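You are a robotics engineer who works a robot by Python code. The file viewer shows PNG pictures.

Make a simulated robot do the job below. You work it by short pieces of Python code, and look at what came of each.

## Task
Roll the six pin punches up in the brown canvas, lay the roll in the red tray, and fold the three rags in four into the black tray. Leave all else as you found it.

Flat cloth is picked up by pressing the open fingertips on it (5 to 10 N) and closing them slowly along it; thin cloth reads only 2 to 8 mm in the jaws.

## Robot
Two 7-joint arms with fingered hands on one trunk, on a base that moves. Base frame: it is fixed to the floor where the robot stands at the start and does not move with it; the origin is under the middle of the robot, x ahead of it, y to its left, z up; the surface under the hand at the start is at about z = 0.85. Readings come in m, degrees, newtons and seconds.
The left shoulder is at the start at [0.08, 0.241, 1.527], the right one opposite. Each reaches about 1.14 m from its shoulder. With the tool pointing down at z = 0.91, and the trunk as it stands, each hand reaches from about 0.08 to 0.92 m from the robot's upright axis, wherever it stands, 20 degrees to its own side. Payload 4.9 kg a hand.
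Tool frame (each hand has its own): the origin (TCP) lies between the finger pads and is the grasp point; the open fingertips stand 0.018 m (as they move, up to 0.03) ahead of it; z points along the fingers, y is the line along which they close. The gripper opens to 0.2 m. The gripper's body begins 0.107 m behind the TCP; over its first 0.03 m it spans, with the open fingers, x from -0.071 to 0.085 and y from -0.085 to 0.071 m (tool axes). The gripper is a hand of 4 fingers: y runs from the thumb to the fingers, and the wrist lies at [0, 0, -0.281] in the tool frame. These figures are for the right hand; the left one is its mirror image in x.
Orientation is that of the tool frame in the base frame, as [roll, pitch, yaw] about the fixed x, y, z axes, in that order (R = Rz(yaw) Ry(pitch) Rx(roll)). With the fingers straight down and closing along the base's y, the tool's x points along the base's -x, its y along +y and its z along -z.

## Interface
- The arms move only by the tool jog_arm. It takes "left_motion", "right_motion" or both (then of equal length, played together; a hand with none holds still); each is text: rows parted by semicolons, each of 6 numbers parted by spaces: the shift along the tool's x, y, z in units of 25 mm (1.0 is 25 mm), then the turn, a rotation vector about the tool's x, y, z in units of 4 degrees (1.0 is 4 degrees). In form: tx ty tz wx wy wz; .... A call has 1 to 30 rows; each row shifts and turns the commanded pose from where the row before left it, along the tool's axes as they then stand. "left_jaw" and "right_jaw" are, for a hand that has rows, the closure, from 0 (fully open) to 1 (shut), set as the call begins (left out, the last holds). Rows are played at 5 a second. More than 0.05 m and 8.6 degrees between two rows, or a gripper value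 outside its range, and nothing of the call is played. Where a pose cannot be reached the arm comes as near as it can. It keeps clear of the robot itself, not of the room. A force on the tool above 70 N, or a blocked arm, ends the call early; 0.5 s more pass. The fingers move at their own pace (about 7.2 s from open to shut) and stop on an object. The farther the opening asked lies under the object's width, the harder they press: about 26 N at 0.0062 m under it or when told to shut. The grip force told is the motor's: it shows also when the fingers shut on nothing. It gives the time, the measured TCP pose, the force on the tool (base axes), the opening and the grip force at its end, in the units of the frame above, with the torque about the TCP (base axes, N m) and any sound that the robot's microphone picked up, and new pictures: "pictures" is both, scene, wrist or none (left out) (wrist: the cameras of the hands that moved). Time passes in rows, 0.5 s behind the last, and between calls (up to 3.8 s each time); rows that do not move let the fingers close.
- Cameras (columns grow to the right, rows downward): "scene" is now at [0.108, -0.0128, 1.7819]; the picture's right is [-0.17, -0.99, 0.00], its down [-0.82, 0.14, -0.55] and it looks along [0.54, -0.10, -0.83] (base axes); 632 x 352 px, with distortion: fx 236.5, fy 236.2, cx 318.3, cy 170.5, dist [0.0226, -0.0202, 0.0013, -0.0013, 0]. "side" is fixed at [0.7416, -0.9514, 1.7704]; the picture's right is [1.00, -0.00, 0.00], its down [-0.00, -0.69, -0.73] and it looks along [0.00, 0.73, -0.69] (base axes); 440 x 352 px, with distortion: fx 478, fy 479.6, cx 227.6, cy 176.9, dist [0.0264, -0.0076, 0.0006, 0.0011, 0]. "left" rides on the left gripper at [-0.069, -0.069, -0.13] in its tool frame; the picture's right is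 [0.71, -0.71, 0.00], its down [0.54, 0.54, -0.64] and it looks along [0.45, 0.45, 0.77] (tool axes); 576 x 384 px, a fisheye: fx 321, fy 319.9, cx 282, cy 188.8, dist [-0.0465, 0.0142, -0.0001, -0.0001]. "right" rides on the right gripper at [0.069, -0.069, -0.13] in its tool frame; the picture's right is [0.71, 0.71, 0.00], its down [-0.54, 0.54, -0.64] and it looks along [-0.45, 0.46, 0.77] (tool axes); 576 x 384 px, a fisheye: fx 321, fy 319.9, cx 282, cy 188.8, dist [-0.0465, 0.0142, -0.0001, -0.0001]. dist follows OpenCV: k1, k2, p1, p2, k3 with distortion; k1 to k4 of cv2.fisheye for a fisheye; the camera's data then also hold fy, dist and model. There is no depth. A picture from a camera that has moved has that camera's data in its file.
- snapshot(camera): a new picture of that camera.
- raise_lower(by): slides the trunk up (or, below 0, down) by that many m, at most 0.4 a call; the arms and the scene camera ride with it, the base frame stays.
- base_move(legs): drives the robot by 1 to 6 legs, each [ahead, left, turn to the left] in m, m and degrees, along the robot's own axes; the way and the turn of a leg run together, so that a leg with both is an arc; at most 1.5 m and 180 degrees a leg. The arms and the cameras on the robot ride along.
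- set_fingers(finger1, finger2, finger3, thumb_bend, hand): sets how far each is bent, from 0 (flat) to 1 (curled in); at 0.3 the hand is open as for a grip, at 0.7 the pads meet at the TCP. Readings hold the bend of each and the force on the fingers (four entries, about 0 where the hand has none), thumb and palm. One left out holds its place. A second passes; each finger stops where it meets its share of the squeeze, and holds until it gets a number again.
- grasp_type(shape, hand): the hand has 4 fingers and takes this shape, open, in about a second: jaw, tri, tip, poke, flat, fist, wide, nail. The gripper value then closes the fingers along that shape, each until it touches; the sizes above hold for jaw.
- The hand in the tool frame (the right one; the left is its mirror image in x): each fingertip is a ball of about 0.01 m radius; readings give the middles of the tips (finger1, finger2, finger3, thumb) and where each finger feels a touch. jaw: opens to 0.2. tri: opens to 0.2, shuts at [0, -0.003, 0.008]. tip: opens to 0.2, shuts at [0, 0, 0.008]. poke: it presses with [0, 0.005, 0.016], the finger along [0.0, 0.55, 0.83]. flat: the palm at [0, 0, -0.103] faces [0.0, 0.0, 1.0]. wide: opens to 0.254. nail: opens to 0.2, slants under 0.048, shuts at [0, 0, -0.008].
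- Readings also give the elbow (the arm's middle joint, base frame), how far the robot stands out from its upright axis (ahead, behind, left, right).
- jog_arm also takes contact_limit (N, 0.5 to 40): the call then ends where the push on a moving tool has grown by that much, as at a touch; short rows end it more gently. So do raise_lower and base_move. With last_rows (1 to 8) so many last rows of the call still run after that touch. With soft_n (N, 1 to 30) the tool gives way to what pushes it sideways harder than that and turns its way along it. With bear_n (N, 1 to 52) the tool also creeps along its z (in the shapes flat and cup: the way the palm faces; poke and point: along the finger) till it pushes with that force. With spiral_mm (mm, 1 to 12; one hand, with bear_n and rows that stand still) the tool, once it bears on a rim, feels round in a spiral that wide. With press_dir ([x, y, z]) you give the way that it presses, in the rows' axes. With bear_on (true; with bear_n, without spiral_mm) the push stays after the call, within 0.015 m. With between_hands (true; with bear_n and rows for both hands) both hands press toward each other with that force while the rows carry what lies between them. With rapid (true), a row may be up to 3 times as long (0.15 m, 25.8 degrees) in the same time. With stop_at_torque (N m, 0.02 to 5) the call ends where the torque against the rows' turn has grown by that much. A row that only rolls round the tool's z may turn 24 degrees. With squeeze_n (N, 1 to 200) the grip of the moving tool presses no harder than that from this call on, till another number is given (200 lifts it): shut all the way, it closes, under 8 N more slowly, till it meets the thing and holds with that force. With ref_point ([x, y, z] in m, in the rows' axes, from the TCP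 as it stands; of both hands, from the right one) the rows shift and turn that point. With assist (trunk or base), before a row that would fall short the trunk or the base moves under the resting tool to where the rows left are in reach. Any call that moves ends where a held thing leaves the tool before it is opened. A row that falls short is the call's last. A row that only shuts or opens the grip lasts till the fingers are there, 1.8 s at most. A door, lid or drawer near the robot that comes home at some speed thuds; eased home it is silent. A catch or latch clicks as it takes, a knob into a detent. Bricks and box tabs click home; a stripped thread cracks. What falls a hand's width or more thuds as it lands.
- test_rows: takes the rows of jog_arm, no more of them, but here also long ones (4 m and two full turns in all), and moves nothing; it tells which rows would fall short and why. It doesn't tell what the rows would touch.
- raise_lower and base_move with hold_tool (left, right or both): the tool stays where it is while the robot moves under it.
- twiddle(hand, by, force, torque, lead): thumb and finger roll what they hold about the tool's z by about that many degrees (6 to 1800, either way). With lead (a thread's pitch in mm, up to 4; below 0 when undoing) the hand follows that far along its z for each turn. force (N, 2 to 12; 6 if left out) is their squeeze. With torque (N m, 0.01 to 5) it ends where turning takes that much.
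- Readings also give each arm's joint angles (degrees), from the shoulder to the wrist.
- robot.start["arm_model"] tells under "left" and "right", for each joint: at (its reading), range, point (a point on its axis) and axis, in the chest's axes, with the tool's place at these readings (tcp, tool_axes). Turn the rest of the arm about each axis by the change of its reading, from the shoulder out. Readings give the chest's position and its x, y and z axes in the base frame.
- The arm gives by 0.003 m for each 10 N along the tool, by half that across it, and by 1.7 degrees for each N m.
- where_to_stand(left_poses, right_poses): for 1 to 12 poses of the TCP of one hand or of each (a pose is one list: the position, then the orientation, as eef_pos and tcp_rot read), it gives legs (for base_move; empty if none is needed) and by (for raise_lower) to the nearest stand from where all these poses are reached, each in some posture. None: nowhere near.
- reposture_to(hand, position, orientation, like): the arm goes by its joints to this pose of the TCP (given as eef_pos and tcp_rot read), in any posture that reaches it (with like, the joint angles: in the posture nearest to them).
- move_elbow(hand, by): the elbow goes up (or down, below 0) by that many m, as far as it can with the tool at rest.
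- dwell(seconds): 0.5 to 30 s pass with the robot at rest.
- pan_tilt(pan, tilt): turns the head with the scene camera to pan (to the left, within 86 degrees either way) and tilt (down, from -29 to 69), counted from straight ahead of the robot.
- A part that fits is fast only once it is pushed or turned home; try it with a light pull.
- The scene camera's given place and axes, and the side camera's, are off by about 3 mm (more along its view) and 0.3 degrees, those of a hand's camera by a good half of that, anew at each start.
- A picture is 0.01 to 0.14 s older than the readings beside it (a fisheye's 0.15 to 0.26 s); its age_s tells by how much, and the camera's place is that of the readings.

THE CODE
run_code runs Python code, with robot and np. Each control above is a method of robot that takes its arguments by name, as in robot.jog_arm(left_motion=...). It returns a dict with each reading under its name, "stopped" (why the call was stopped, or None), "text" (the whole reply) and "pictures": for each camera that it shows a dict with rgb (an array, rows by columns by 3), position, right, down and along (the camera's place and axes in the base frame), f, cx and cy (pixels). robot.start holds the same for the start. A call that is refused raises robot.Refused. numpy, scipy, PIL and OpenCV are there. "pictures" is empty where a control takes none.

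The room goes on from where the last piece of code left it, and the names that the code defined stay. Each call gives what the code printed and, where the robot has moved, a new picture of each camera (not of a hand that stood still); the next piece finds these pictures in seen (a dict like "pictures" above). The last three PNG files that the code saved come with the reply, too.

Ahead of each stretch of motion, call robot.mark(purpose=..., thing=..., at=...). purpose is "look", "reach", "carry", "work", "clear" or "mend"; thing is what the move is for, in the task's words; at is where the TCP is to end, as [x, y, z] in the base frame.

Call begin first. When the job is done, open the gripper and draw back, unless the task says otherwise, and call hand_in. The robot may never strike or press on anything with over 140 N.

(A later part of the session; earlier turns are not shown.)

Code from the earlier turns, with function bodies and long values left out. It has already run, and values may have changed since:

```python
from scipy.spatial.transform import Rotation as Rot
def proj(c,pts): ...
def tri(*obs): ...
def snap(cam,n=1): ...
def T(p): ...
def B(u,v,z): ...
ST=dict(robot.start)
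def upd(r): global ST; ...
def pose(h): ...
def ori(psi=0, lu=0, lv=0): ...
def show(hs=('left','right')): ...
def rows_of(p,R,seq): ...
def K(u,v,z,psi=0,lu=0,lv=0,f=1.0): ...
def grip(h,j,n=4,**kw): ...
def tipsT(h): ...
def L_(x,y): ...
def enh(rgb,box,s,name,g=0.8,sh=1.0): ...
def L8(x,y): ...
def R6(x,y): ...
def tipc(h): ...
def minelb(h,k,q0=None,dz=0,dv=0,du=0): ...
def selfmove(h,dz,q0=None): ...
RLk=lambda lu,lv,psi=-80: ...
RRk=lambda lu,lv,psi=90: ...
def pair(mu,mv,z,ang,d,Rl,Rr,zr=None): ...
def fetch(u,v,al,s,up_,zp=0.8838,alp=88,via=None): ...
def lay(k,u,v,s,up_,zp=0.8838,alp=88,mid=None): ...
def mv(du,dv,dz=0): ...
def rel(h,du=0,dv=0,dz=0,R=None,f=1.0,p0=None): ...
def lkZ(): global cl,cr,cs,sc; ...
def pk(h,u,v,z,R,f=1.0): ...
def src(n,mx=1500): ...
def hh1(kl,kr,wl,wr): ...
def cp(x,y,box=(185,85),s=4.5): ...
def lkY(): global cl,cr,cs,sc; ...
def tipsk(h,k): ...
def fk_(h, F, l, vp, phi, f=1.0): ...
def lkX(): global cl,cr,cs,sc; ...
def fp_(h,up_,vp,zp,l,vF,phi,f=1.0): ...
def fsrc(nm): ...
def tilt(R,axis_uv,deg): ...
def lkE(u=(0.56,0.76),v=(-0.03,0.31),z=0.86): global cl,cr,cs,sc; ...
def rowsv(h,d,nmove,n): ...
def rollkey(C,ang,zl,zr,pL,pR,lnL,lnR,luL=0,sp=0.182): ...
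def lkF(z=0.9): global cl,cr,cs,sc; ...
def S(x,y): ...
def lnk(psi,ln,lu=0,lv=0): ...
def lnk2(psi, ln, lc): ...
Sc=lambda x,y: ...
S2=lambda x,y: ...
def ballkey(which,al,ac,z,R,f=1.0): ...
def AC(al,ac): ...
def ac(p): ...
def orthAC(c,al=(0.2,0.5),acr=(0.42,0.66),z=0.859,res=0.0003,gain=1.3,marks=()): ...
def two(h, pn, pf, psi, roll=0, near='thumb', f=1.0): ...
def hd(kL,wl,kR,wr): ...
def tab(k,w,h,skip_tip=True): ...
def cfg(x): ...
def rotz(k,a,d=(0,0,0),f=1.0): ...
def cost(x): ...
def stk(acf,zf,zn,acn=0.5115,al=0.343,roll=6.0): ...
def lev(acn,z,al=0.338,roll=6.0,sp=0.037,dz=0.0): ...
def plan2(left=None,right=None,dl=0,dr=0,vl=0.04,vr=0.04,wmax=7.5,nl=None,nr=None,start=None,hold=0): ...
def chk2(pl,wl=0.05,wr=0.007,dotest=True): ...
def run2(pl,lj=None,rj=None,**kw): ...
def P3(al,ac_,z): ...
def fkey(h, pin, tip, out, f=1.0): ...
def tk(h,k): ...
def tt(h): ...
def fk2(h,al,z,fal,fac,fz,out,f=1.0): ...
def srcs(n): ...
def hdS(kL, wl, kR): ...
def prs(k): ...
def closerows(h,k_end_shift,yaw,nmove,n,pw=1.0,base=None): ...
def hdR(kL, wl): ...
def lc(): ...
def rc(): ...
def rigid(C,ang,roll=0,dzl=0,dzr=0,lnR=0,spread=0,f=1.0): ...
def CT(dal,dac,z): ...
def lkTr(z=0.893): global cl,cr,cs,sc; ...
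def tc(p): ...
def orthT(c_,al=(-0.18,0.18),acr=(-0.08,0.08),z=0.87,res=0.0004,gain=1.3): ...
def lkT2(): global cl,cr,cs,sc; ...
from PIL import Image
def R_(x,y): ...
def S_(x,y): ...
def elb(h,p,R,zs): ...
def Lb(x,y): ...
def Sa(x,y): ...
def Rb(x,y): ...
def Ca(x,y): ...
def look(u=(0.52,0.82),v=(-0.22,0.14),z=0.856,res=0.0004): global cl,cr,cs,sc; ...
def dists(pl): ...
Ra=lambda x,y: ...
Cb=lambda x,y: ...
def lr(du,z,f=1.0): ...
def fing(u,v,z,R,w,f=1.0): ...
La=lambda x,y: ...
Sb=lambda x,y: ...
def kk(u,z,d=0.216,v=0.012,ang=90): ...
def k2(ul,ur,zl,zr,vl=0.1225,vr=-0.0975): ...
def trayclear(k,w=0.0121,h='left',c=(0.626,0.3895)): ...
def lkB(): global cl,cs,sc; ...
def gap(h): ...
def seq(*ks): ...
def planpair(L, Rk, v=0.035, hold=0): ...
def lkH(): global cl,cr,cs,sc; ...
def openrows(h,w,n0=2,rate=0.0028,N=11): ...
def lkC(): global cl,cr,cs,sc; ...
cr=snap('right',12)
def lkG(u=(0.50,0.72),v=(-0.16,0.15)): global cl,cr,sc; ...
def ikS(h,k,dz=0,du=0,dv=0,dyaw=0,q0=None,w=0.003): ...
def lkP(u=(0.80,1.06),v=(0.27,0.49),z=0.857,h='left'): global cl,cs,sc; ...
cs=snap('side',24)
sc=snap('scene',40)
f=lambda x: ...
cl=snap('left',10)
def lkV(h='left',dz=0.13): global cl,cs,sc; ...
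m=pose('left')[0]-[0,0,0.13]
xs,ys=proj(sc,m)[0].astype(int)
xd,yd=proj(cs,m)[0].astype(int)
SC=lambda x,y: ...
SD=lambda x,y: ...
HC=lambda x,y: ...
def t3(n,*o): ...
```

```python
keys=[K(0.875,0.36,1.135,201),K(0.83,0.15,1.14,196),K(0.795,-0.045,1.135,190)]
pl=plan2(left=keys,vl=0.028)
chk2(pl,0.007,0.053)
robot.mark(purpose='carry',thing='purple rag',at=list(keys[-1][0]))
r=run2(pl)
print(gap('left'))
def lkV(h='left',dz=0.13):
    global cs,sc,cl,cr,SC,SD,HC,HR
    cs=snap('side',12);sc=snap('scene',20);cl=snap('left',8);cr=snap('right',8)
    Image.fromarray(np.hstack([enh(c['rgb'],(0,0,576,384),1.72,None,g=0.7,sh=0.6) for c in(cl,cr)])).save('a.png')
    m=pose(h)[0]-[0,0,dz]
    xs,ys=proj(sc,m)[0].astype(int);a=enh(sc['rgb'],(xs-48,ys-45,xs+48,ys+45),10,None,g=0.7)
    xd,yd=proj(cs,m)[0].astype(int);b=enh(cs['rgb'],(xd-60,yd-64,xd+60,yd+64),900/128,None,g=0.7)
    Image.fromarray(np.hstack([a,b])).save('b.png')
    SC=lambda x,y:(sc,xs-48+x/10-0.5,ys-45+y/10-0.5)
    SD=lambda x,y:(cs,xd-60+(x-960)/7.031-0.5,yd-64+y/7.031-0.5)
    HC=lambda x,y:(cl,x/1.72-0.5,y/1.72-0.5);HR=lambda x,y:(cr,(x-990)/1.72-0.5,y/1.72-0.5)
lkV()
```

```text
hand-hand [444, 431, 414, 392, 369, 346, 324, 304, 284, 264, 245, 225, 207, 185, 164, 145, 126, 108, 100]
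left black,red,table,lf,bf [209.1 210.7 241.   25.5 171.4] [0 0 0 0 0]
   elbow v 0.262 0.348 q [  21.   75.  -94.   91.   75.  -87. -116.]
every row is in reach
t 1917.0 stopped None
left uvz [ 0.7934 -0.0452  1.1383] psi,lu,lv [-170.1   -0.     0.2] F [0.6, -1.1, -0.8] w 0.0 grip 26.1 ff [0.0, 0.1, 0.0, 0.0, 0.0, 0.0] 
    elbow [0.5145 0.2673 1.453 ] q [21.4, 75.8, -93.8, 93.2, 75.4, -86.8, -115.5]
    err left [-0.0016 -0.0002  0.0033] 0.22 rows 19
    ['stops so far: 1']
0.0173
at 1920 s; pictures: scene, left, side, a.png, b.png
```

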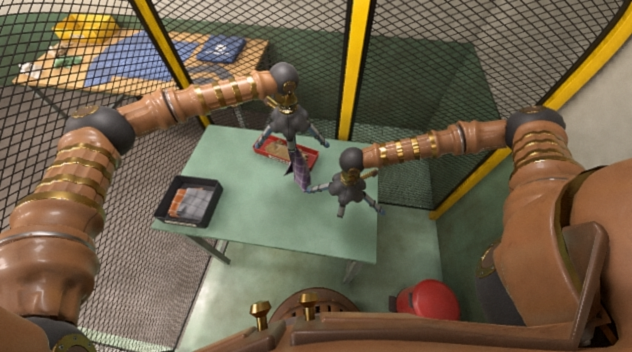

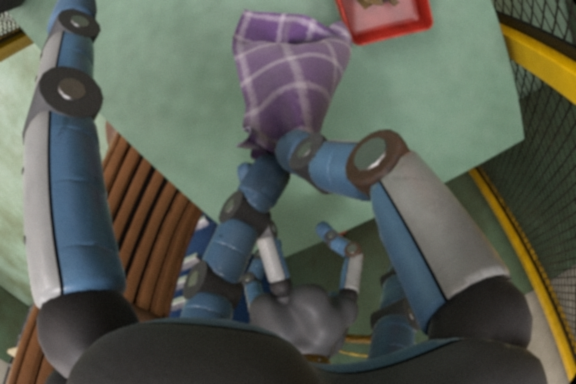

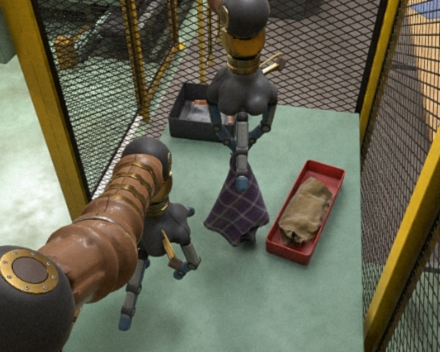

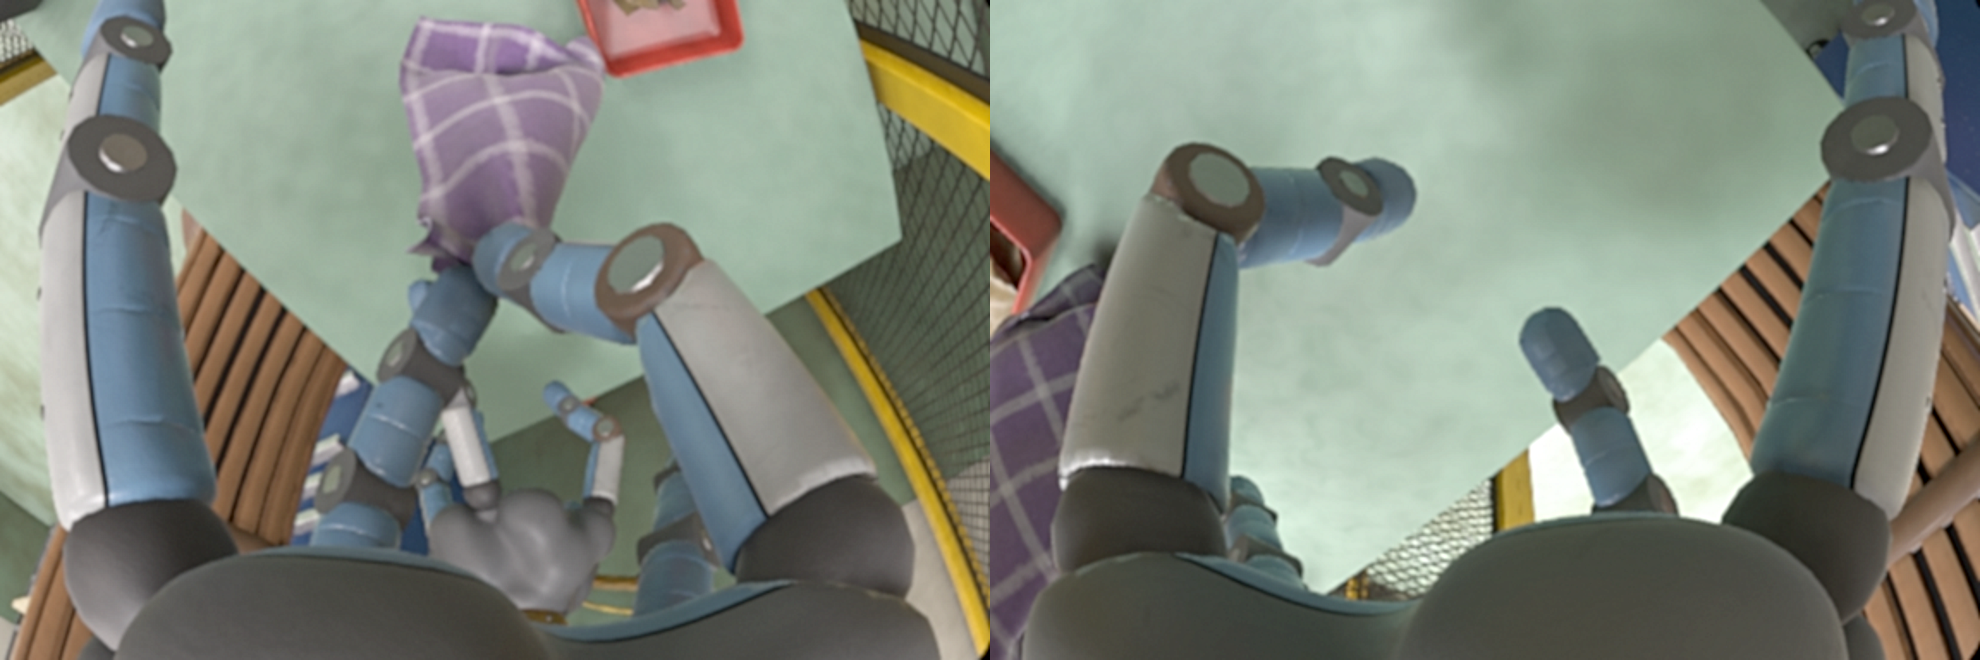

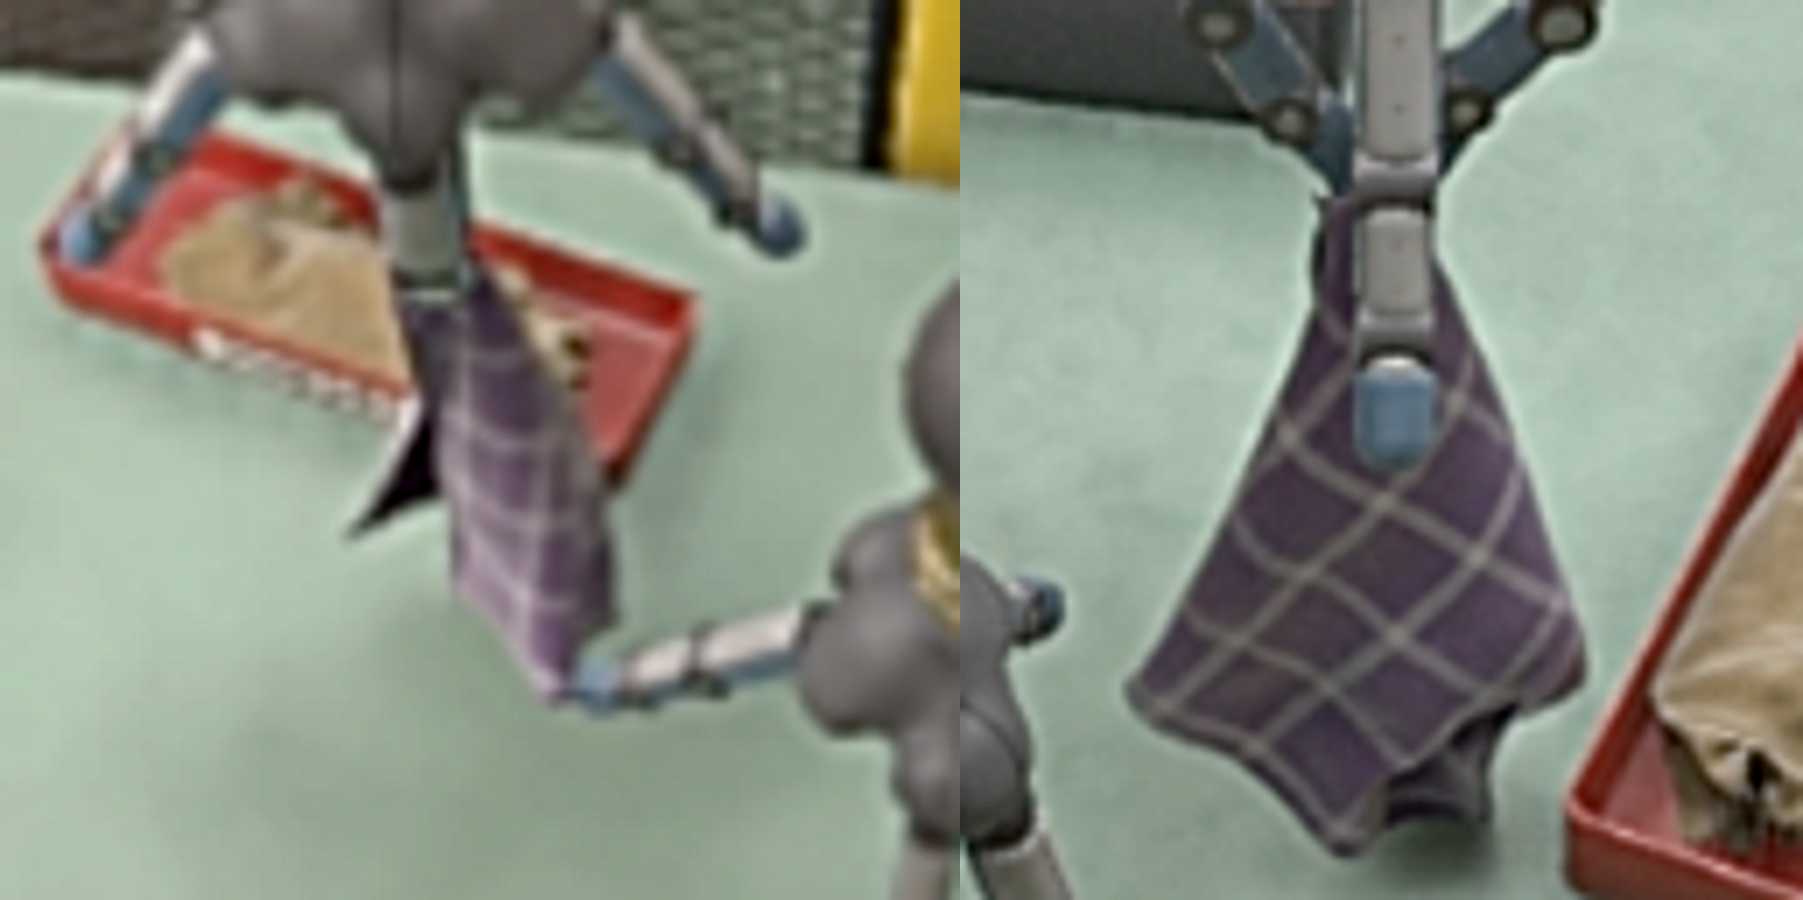

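```python
keys=[K(0.772,-0.027,1.115,190),K(0.70,0.036,1.025,190),K(0.63,0.097,0.935,190),K(0.598,0.125,0.90,190,f=0.8)]
pl=plan2(left=keys,vl=0.022)
chk2(pl,0.007,0.053)
robot.mark(purpose='work',thing='purple rag',at=list(keys[-1][0]))
r=run2(pl)
print(gap('left'))
look(u=(0.52,0.88),v=(-0.16,0.22),res=0.0004)
```

```text
hand-hand [97, 93, 87, 80, 72, 60, 49, 39, 28, 21, 16, 20, 34, 51, 69, 85, 101, 115, 121]
left black,red,table,lf,bf [  9.7 179.1  31.  285.7 263.2] [18  8 18 18  0]
   elbow v 0.268 0.382 q [  52.   64. -122.  104.   55.  -69. -122.]
every row is in reach
t 1924.2 stopped None
left uvz [0.5982 0.1248 0.8989] psi,lu,lv [-170.1   -0.     0.2] F [0.1, -1.3, -0.1] w 0.0 grip 25.5 ff [0.0, 0.0, 0.1, 0.0, 0.1, 0.0] 
    elbow [0.3167 0.3828 1.351 ] q [52.7, 64.1, -122.3, 104.5, 54.3, -68.9, -121.9]
    err left [ 0.0002 -0.0002 -0.0011] 0.22 rows 19
    ['stops so far: 1']
0.0173
at 1924 s; pictures: scene, left, side, a.png, b.png, c.png
```

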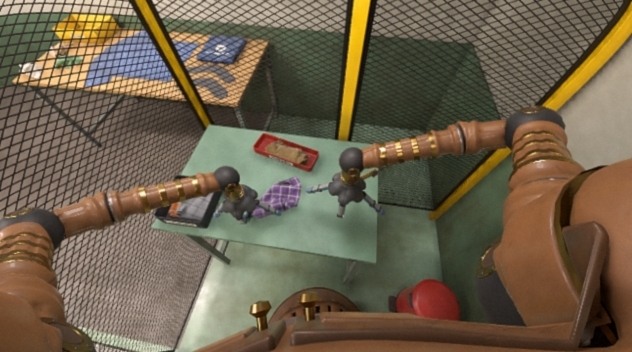

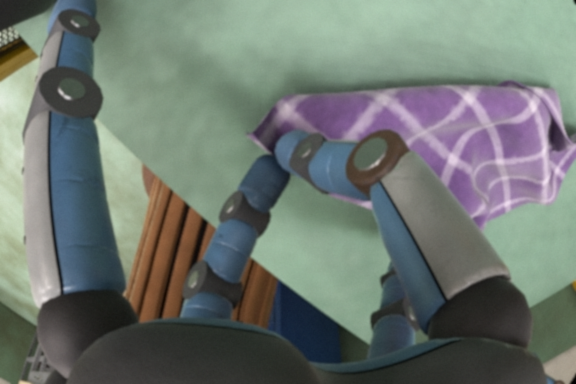

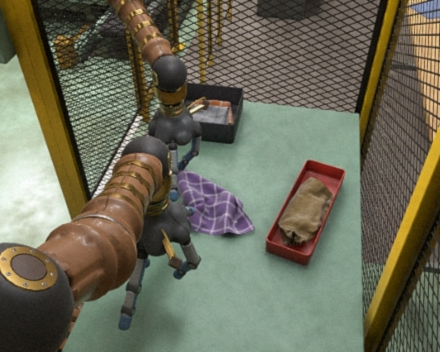

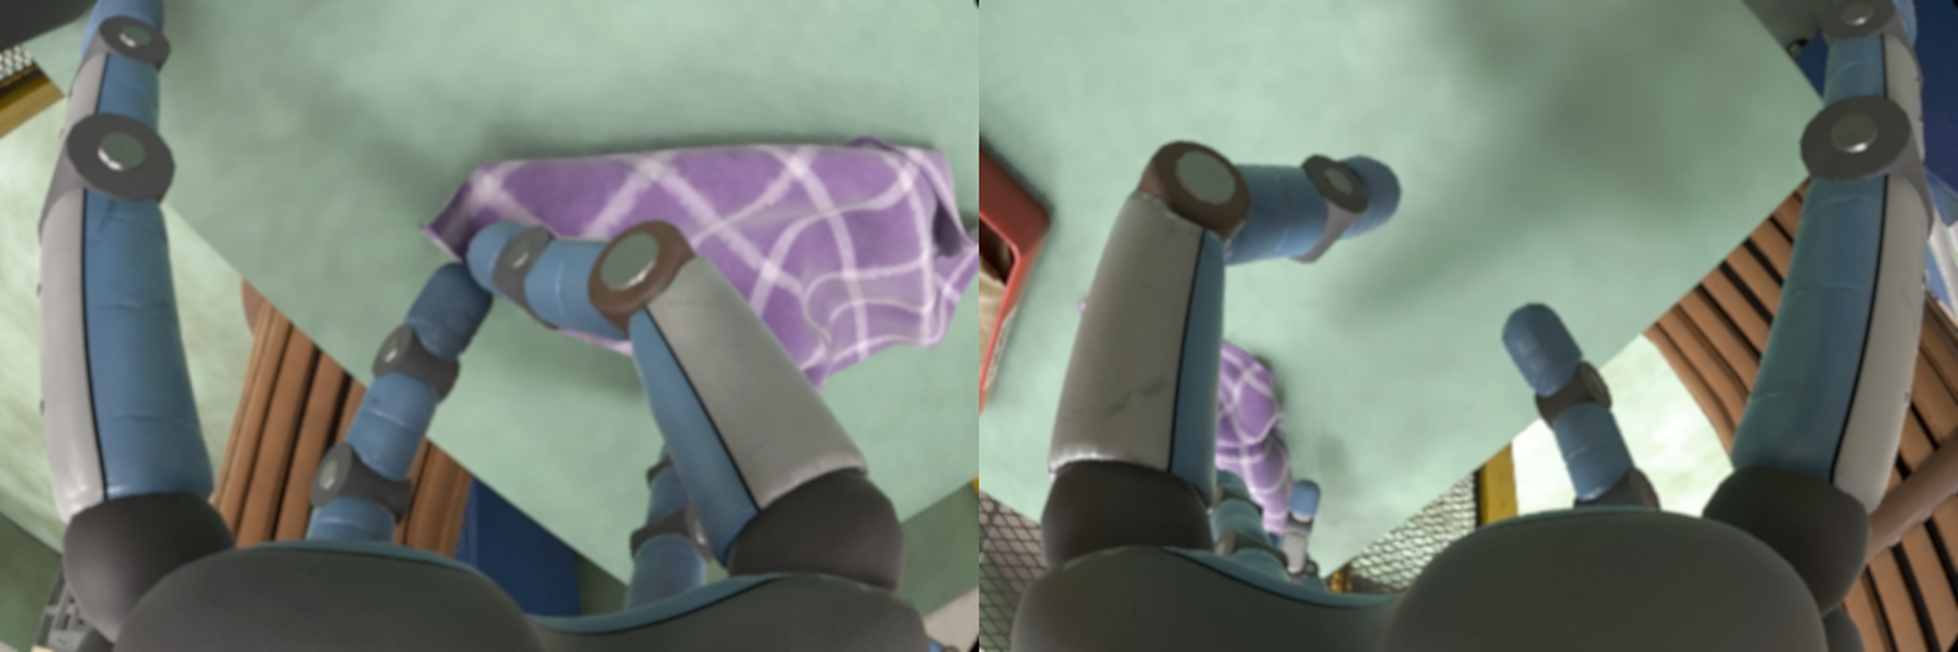

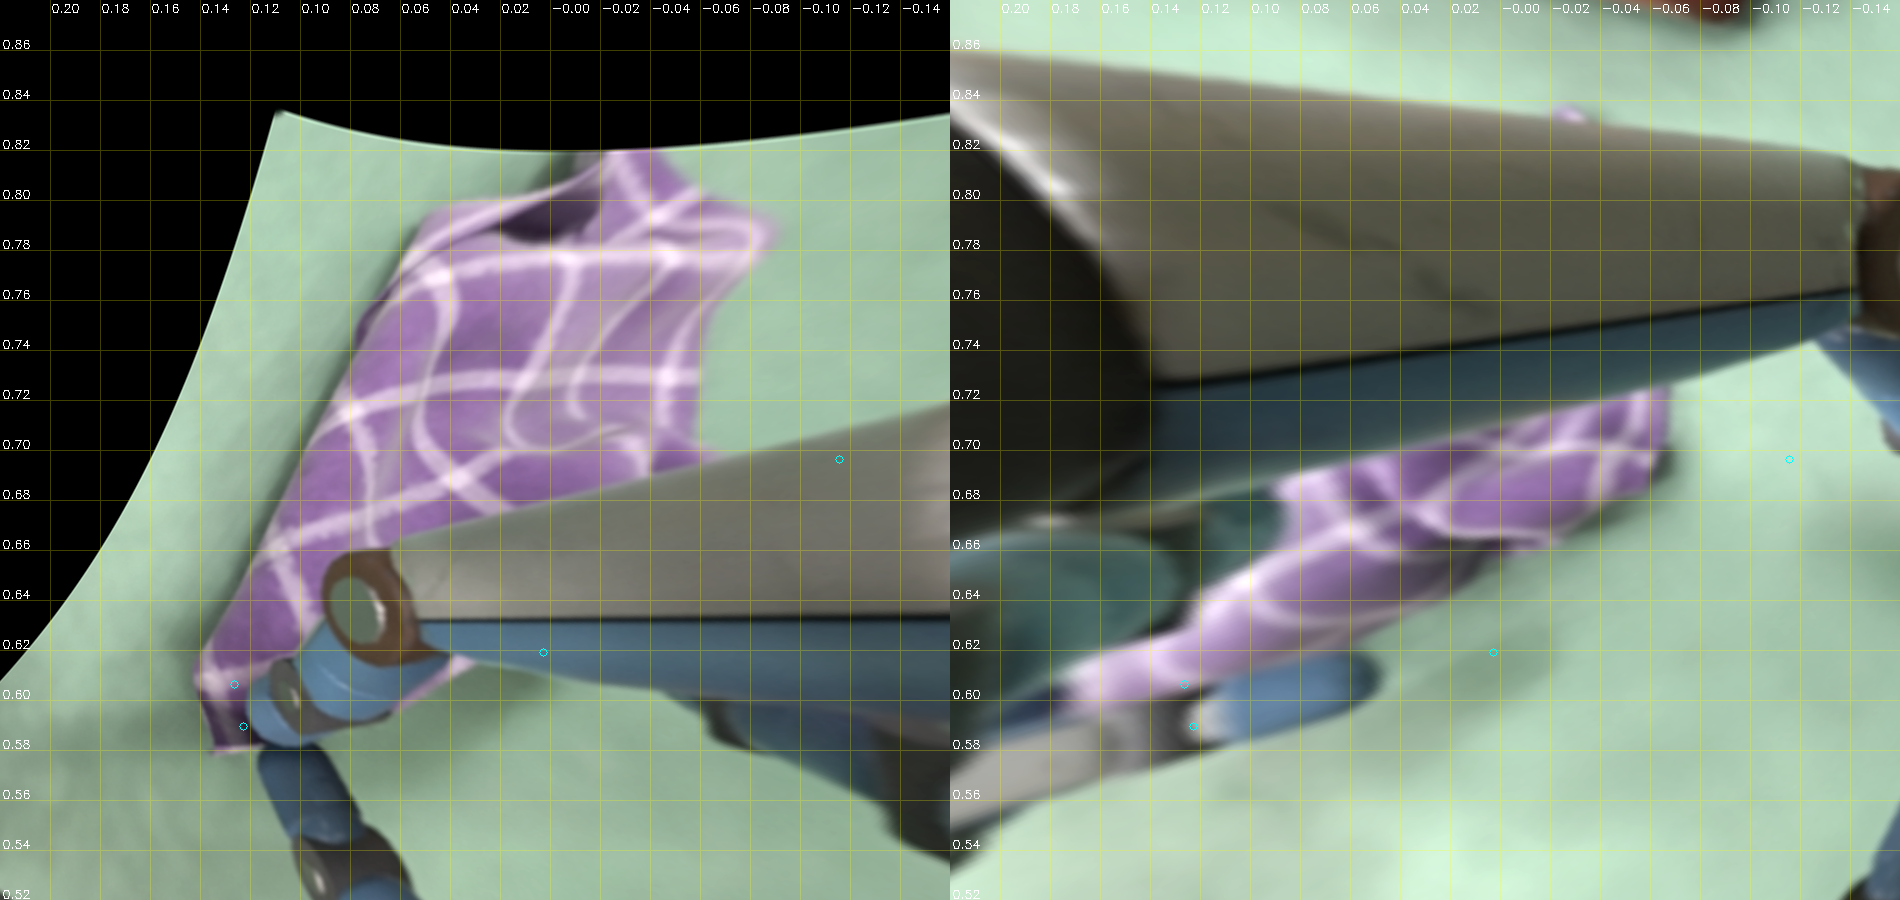

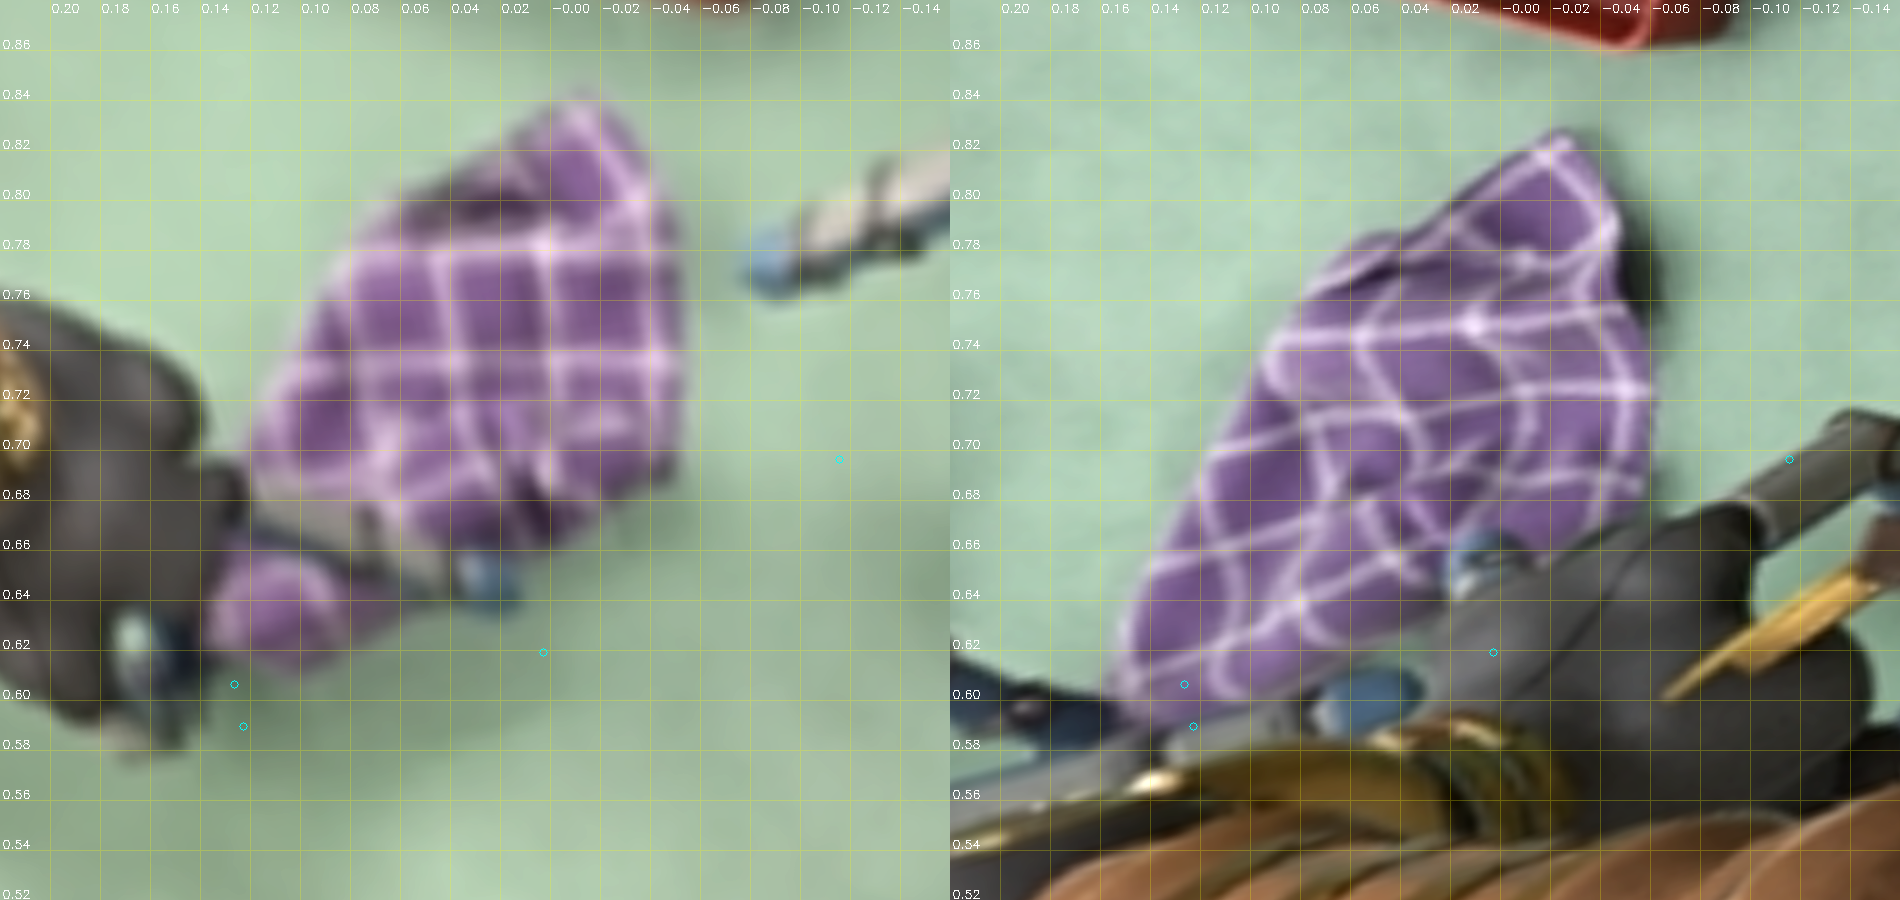

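```python
def oriH(az,el,roll=0):
    # tool z points toward azimuth az (table frame), el degrees below horizontal; the finger (tool y) is level, at az+90
    z=B(np.cos(np.radians(az))*np.cos(np.radians(el)),np.sin(np.radians(az))*np.cos(np.radians(el)),-np.sin(np.radians(el)))
    y=B(np.cos(np.radians(az+90)),np.sin(np.radians(az+90)),0);x=np.cross(y,z)
    return Rot.from_matrix(np.c_[x,y,z])*Rot.from_euler('z',roll,degrees=True)
print(np.degrees((oriH(90,90).inv()*ori(180)).magnitude()))
for az in(70,90):
  for el in(0,15):
    print(az,el,*ikS('right',(B(0.67,-0.02,1.03),oriH(az,el))))
keys=[K(0.615,0.11,0.96,190),K(0.655,0.07,1.07,205),K(0.66,0.06,1.22,250)]
pl=plan2(left=keys,vl=0.025,wmax=5)
chk2(pl,0.007,0.053)
```

```text
3.508354649267438e-15
70 0 [  80.   38. -137.   99.   37.   19. -100.] 0.0 0.0 [ 0.4473 -0.6423  1.1961]
70 15 [  87.   36. -135.  110.   28.   -8.  -93.] 0.0 0.0 [ 0.4199 -0.6486  1.1901]
90 0 [ 107.   17. -126.   98.   96.  -52. -172.] 10.0 8.9 [ 0.3392 -0.5401  1.1321]
90 15 [  88.   28. -120.  102.   95.  -39. -166.] 0.0 0.0 [ 0.4053 -0.6045  1.1642]
hand-hand [113, 100, 85, 71, 61, 59, 65, 75, 90, 107, 122, 138, 155, 172, 189, 204, 199, 196, 195]
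left black,red,table,lf,bf [ 11.9 221.1  37.8 287.9 322.3] [ 0  5  0  0 18]
   elbow v 0.377 0.386 q [ 43.  74. -88. 118.  76. -99. -54.]
every row is in reach
at 1924 s; pictures: scene, side
```

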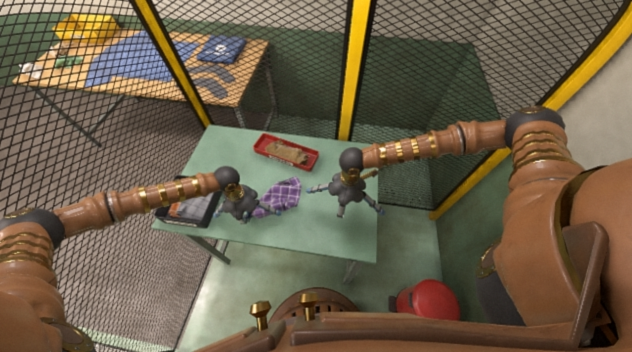

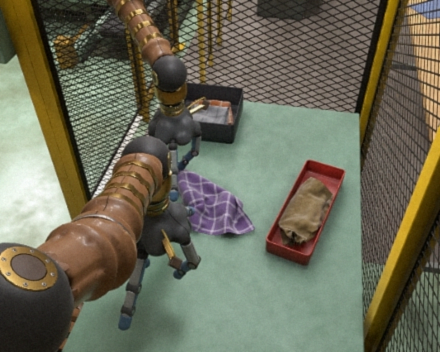

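```python
for az in(30,40,50):
  for el in(5,15):
    Rt=oriH(az,el);p=B(0.70,-0.03,1.03)
    pl=plan2(right=[(p-Rt.apply([0,0,0.09]),Rt,1),(p,Rt,1)],vr=0.035,wmax=7)
    q=ST['right_joint angles'];Q=[]
    for k in pl['right'][1]:
        q,e1,e2,el_=ikS('right',k,q0=q);Q.append(q)
    Q=np.array(Q);print(az,el,q,e1,e2,el_,'max q6',Q[:,5].max(),'max step',np.abs(np.diff(Q,axis=0)).max(0))
    seq_=pl['right'][1]
    print(robot.test_rows(right_motion='; '.join(rows_of(*pose('right'),seq_)))['text'].split('\n')[0][:300])
```

```text
30 5 [  35.   49. -139.  104.  -53.  -87.   23.] 0.0 0.0 [ 0.6136 -0.5013  1.2495] max q6 -56.0 max step [19.  6.  4.  5. 11. 11. 23.]
right hand would fall short: row 11, 12, 13, 14, 15 (row 11: joint 3 at its end (1 is at the shoulder); short by 0.01 m and 5.0 degrees; another posture of the arm reaches the last pose; with assist the robot looks for a place from which the rows are in reach)
30 15 [  55.   38. -135.  110.  -51.  -70.    3.] 0.0 0.0 [ 0.5245 -0.5649  1.1987] max q6 -62.0 max step [10.  4.  4.  4. 11.  7. 14.]
every row is in reach
40 5 [  48.   48. -141.  105.  -63.  -69.   22.] 0.0 0.0 [ 0.5853 -0.5656  1.2433] max q6 -46.0 max step [ 9.  4.  4.  5. 16. 10. 19.]
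right hand would fall short: row 11, 12, 13, 14 (row 11: joint 3 at its end (1 is at the shoulder); short by 0.012 m and 6.0 degrees; another posture of the arm reaches the last pose; with assist the robot looks for a place from which the rows are in reach)
40 15 [  51.   48. -138.  112.  -49.  -64.   10.] 0.0 0.0 [ 0.5822 -0.5824  1.2479] max q6 -50.0 max step [16.  5.  4.  4. 14. 11. 21.]
right hand would fall short: row 12, 13 (row 12: joint 3 at its end (1 is at the shoulder); short by 0.013 m and 6.0 degrees; another posture of the arm reaches the last pose; with assist the robot looks for a place from which the rows are in reach)
50 5 [  68.   42. -140.  105.  -76.  -41.   21.] 0.0 0.0 [ 0.5016 -0.6271  1.2133] max q6 -31.0 max step [10.  4.  4.  4. 27.  8. 33.]
right hand would fall short: row 11, 12, 13, 14 (row 11: joint 3 at its end (1 is at the shoulder); short by 0.004 m and 2.0 degrees; another posture of the arm reaches the last pose; with assist the robot looks for a place from which the rows are in reach)
50 15 [  68.   44. -138.  112.  -52.  -40.    1.] 0.0 0.0 [ 0.5114 -0.6345  1.2232] max q6 -35.0 max step [14.  5.  4.  4. 23.  9. 26.]
right hand would fall short: row 12 (row 12: joint 3 at its end (1 is at the shoulder); short by 0.013 m and 5.0 degrees; another posture of the arm reaches the last pose; with assist the robot looks for a place from which the rows are in reach)
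at 1924 s; pictures: scene, side
```

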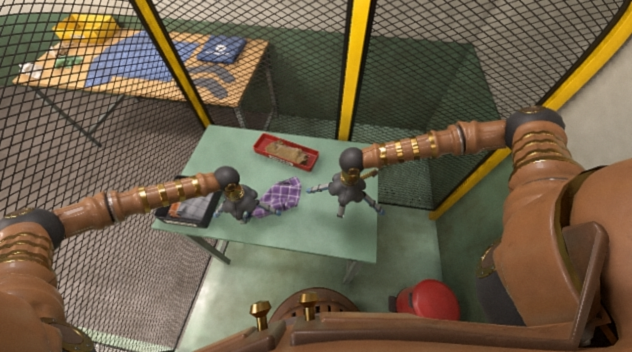

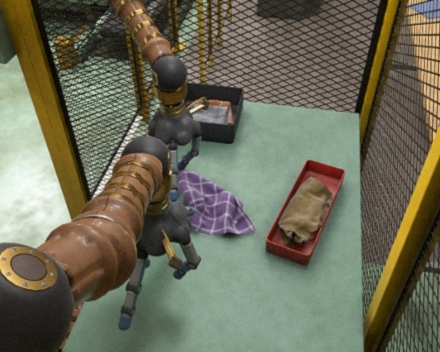

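```python
for pz in((0.76,-0.02,1.08),(0.76,-0.04,1.11)):
 for az in(40,50):
    el=12;Rt=oriH(az,el);p=B(*pz)
    pl=plan2(right=[(p-Rt.apply([0,0,0.09]),Rt,1),(p,Rt,1)],vr=0.035,wmax=7)
    q=ST['right_joint angles'];Q=[]
    for k in pl['right'][1]:
        q,e1,e2,el_=ikS('right',k,q0=q);Q.append(q)
    Q=np.array(Q);print(pz,az,el,q,e1,e2,el_,'max q6',Q[:,5].max(),'min q3',Q[:,2].min(),'max step',np.abs(np.diff(Q,axis=0)).max(0))
    print(robot.test_rows(right_motion='; '.join(rows_of(*pose('right'),pl['right'][1])))['text'].split('\n')[0][:200])
keys=[K(0.615,0.11,0.96,190),K(0.68,0.06,1.07,195),K(0.79,0.05,1.28,222)]
pl=plan2(left=keys,vl=0.025,wmax=5)
chk2(pl,0.007,0.053)
```

```text
(0.76, -0.02, 1.08) 40 12 [  91.   24. -136.  112.  -42.  -32.  -30.] 0.0 0.0 [ 0.3776 -0.574   1.1468] max q6 -32.0 min q3 -147.0 max step [ 5.  5.  5.  4. 13.  4. 11.]
every row is in reach
(0.76, -0.02, 1.08) 50 12 [  97.   24. -134.  112.  -13.  -19.  -59.] 0.0 0.0 [ 0.3632 -0.5818  1.1472] max q6 -19.0 min q3 -145.0 max step [7. 5. 4. 4. 7. 6. 2.]
every row is in reach
(0.76, -0.04, 1.11) 40 12 [  93.   27. -136.  118.  -36.  -33.  -34.] 0.0 0.0 [ 0.3779 -0.5939  1.154 ] max q6 -33.0 min q3 -147.0 max step [ 5.  4.  5.  4. 11.  5.  9.]
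every row is in reach
(0.76, -0.04, 1.11) 50 12 [  96.   28. -133.  117.  -10.  -22.  -59.] 0.0 0.0 [ 0.3702 -0.6061  1.1576] max q6 -22.0 min q3 -143.0 max step [6. 5. 4. 3. 6. 6. 2.]
every row is in reach
hand-hand [113, 99, 84, 70, 58, 52, 54, 60, 71, 89, 109, 127, 144, 164, 177, 187, 199, 213, 216, 218]
left black,red,table,lf,bf [ 11.9 216.7  37.8 287.9 231.8] [ 0  7  0  0 19]
   elbow v 0.326 0.386 q [ 30.  84. -85.  96.  84. -96. -90.]
every row is in reach
at 1924 s; pictures: scene, side
```

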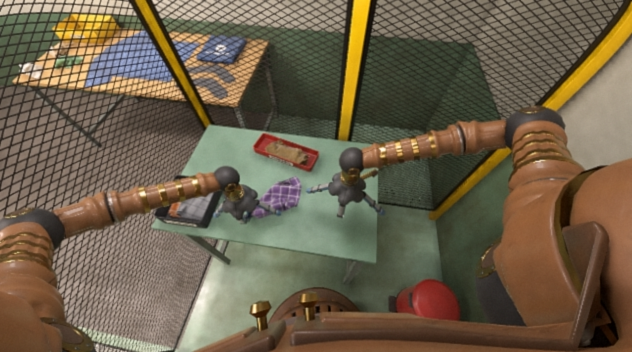

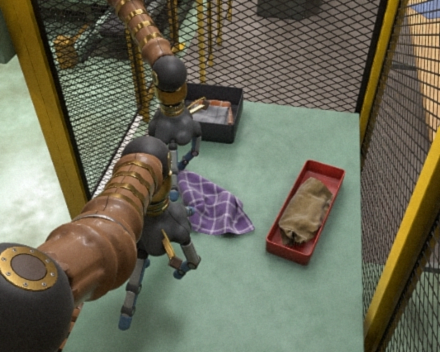

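```python
robot.mark(purpose='mend',thing='purple rag',at=list(keys[-1][0]))
r=run2(pl)
print(gap('left'))
lkV()
```

```text
t 1929.4 stopped None
left uvz [0.7906 0.0491 1.2795] psi,lu,lv [-137.8   -0.2   -0.3] F [-1.1, -1.7, -1.2] w 0.0 grip 25.4 ff [0.0, 0.1, 0.0, 0.1, 0.0, 0.0] 
    elbow [0.4811 0.3283 1.52  ] q [30.2, 83.3, -84.2, 97.8, 83.7, -96.6, -89.0]
    err left [ 0.0006 -0.0009 -0.0005] 0.37 rows 20
    ['stops so far: 1']
0.0173
at 1933 s; pictures: scene, left, side, a.png, b.png
```

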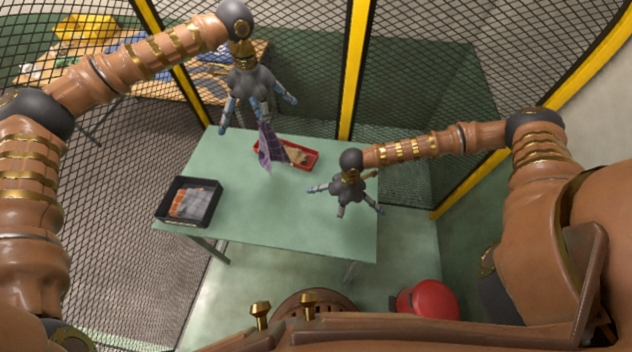

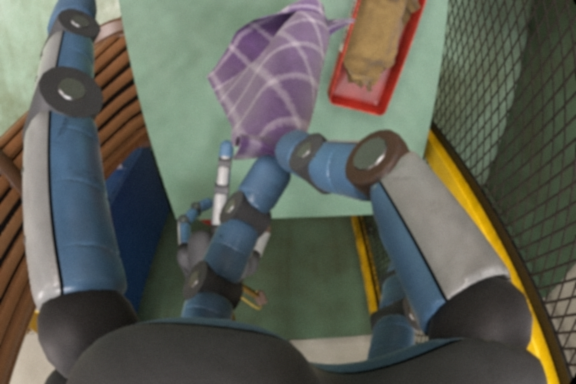

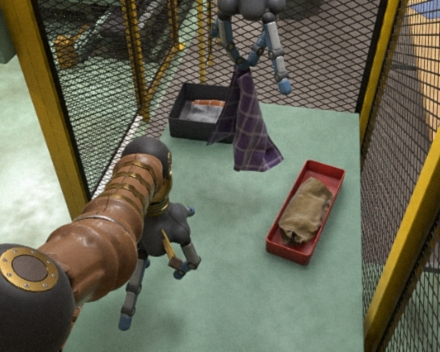

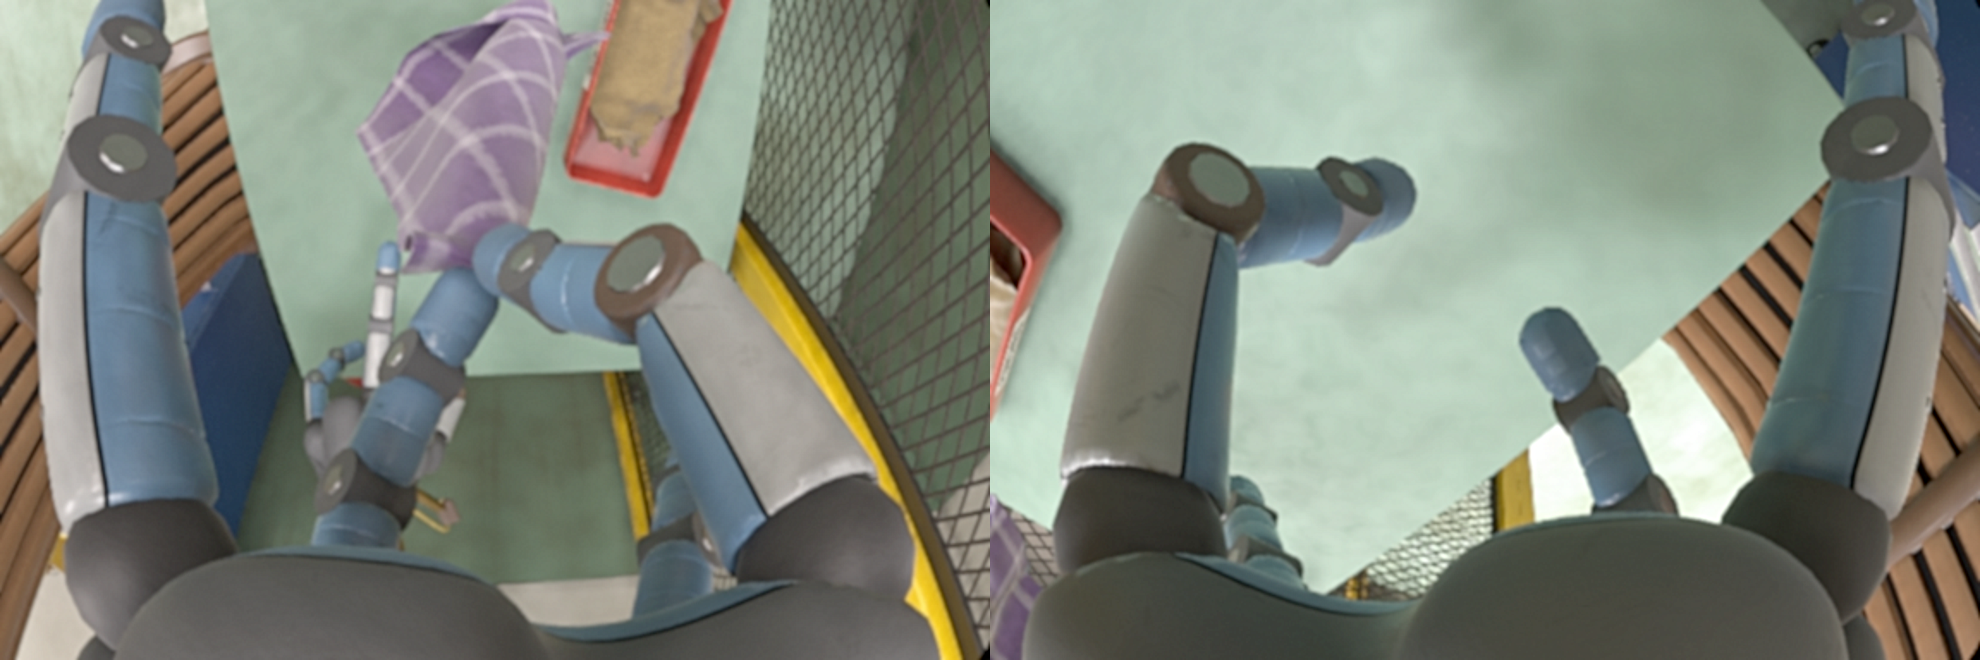

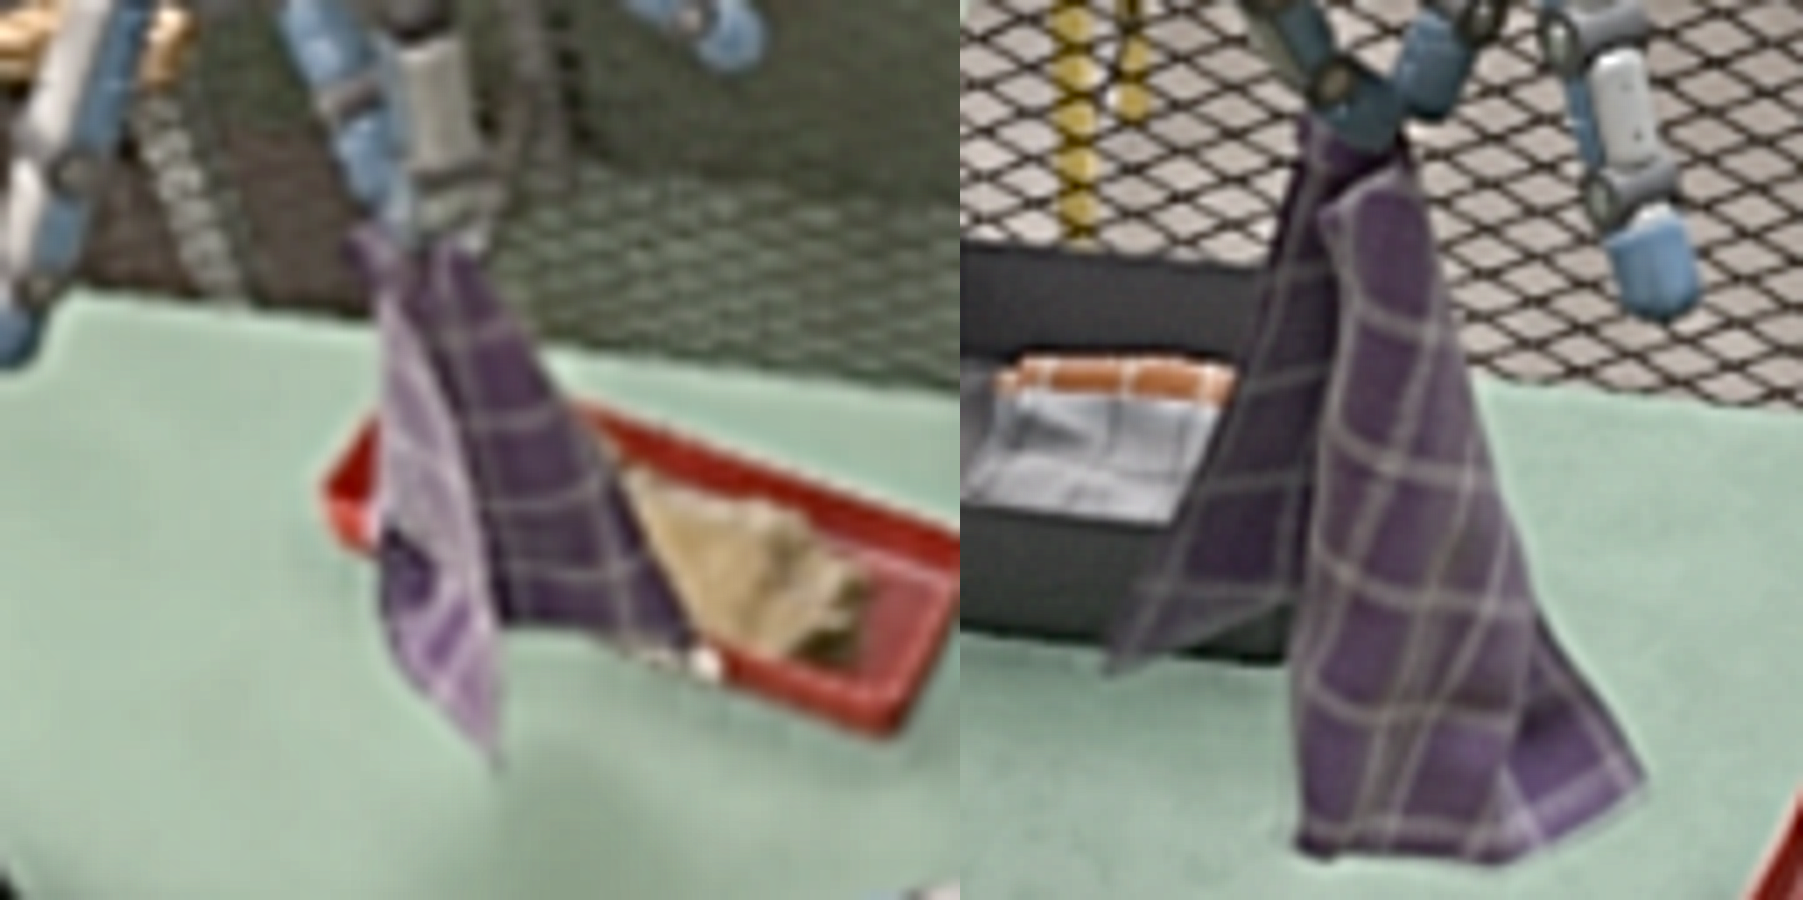

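```python
t3('D sc-side',SC(497,770),SD(1106,676))
t3('D all',SC(497,770),SD(1106,676),HC(358,133))
t3('B sc-side',SC(702,655),SD(1297,853))
t3('B? ',SC(505,625),SD(1297,853))
t3('C',HC(607,35),SD(1648,782))
cs=snap('side',24);sc=snap('scene',40);cr=snap('right',10)
enh(cs['rgb'],(205,60,295,180),9,'a.png',g=0.55,sh=1.0)
enh(sc['rgb'],(245,110,305,180),15,'b.png',g=0.55,sh=1.0)
```

```text
D sc-side [0.7041 0.0343 1.0662] [0.0061, 0.0061] dist from pinch 0.223
D all [0.7045 0.0328 1.0675] [0.0063, 0.0061, 0.0016] dist from pinch 0.222
B sc-side [ 0.7775 -0.0267  1.0529] [0.0047, 0.0047] dist from pinch 0.232
B?  [0.7819 0.0453 1.0161] [0.0306, 0.0306] dist from pinch 0.256
C [0.8804 0.0802 1.0015] [0.0008, 0.0008] dist from pinch 0.286
at 1933 s; pictures: a.png, b.png
```

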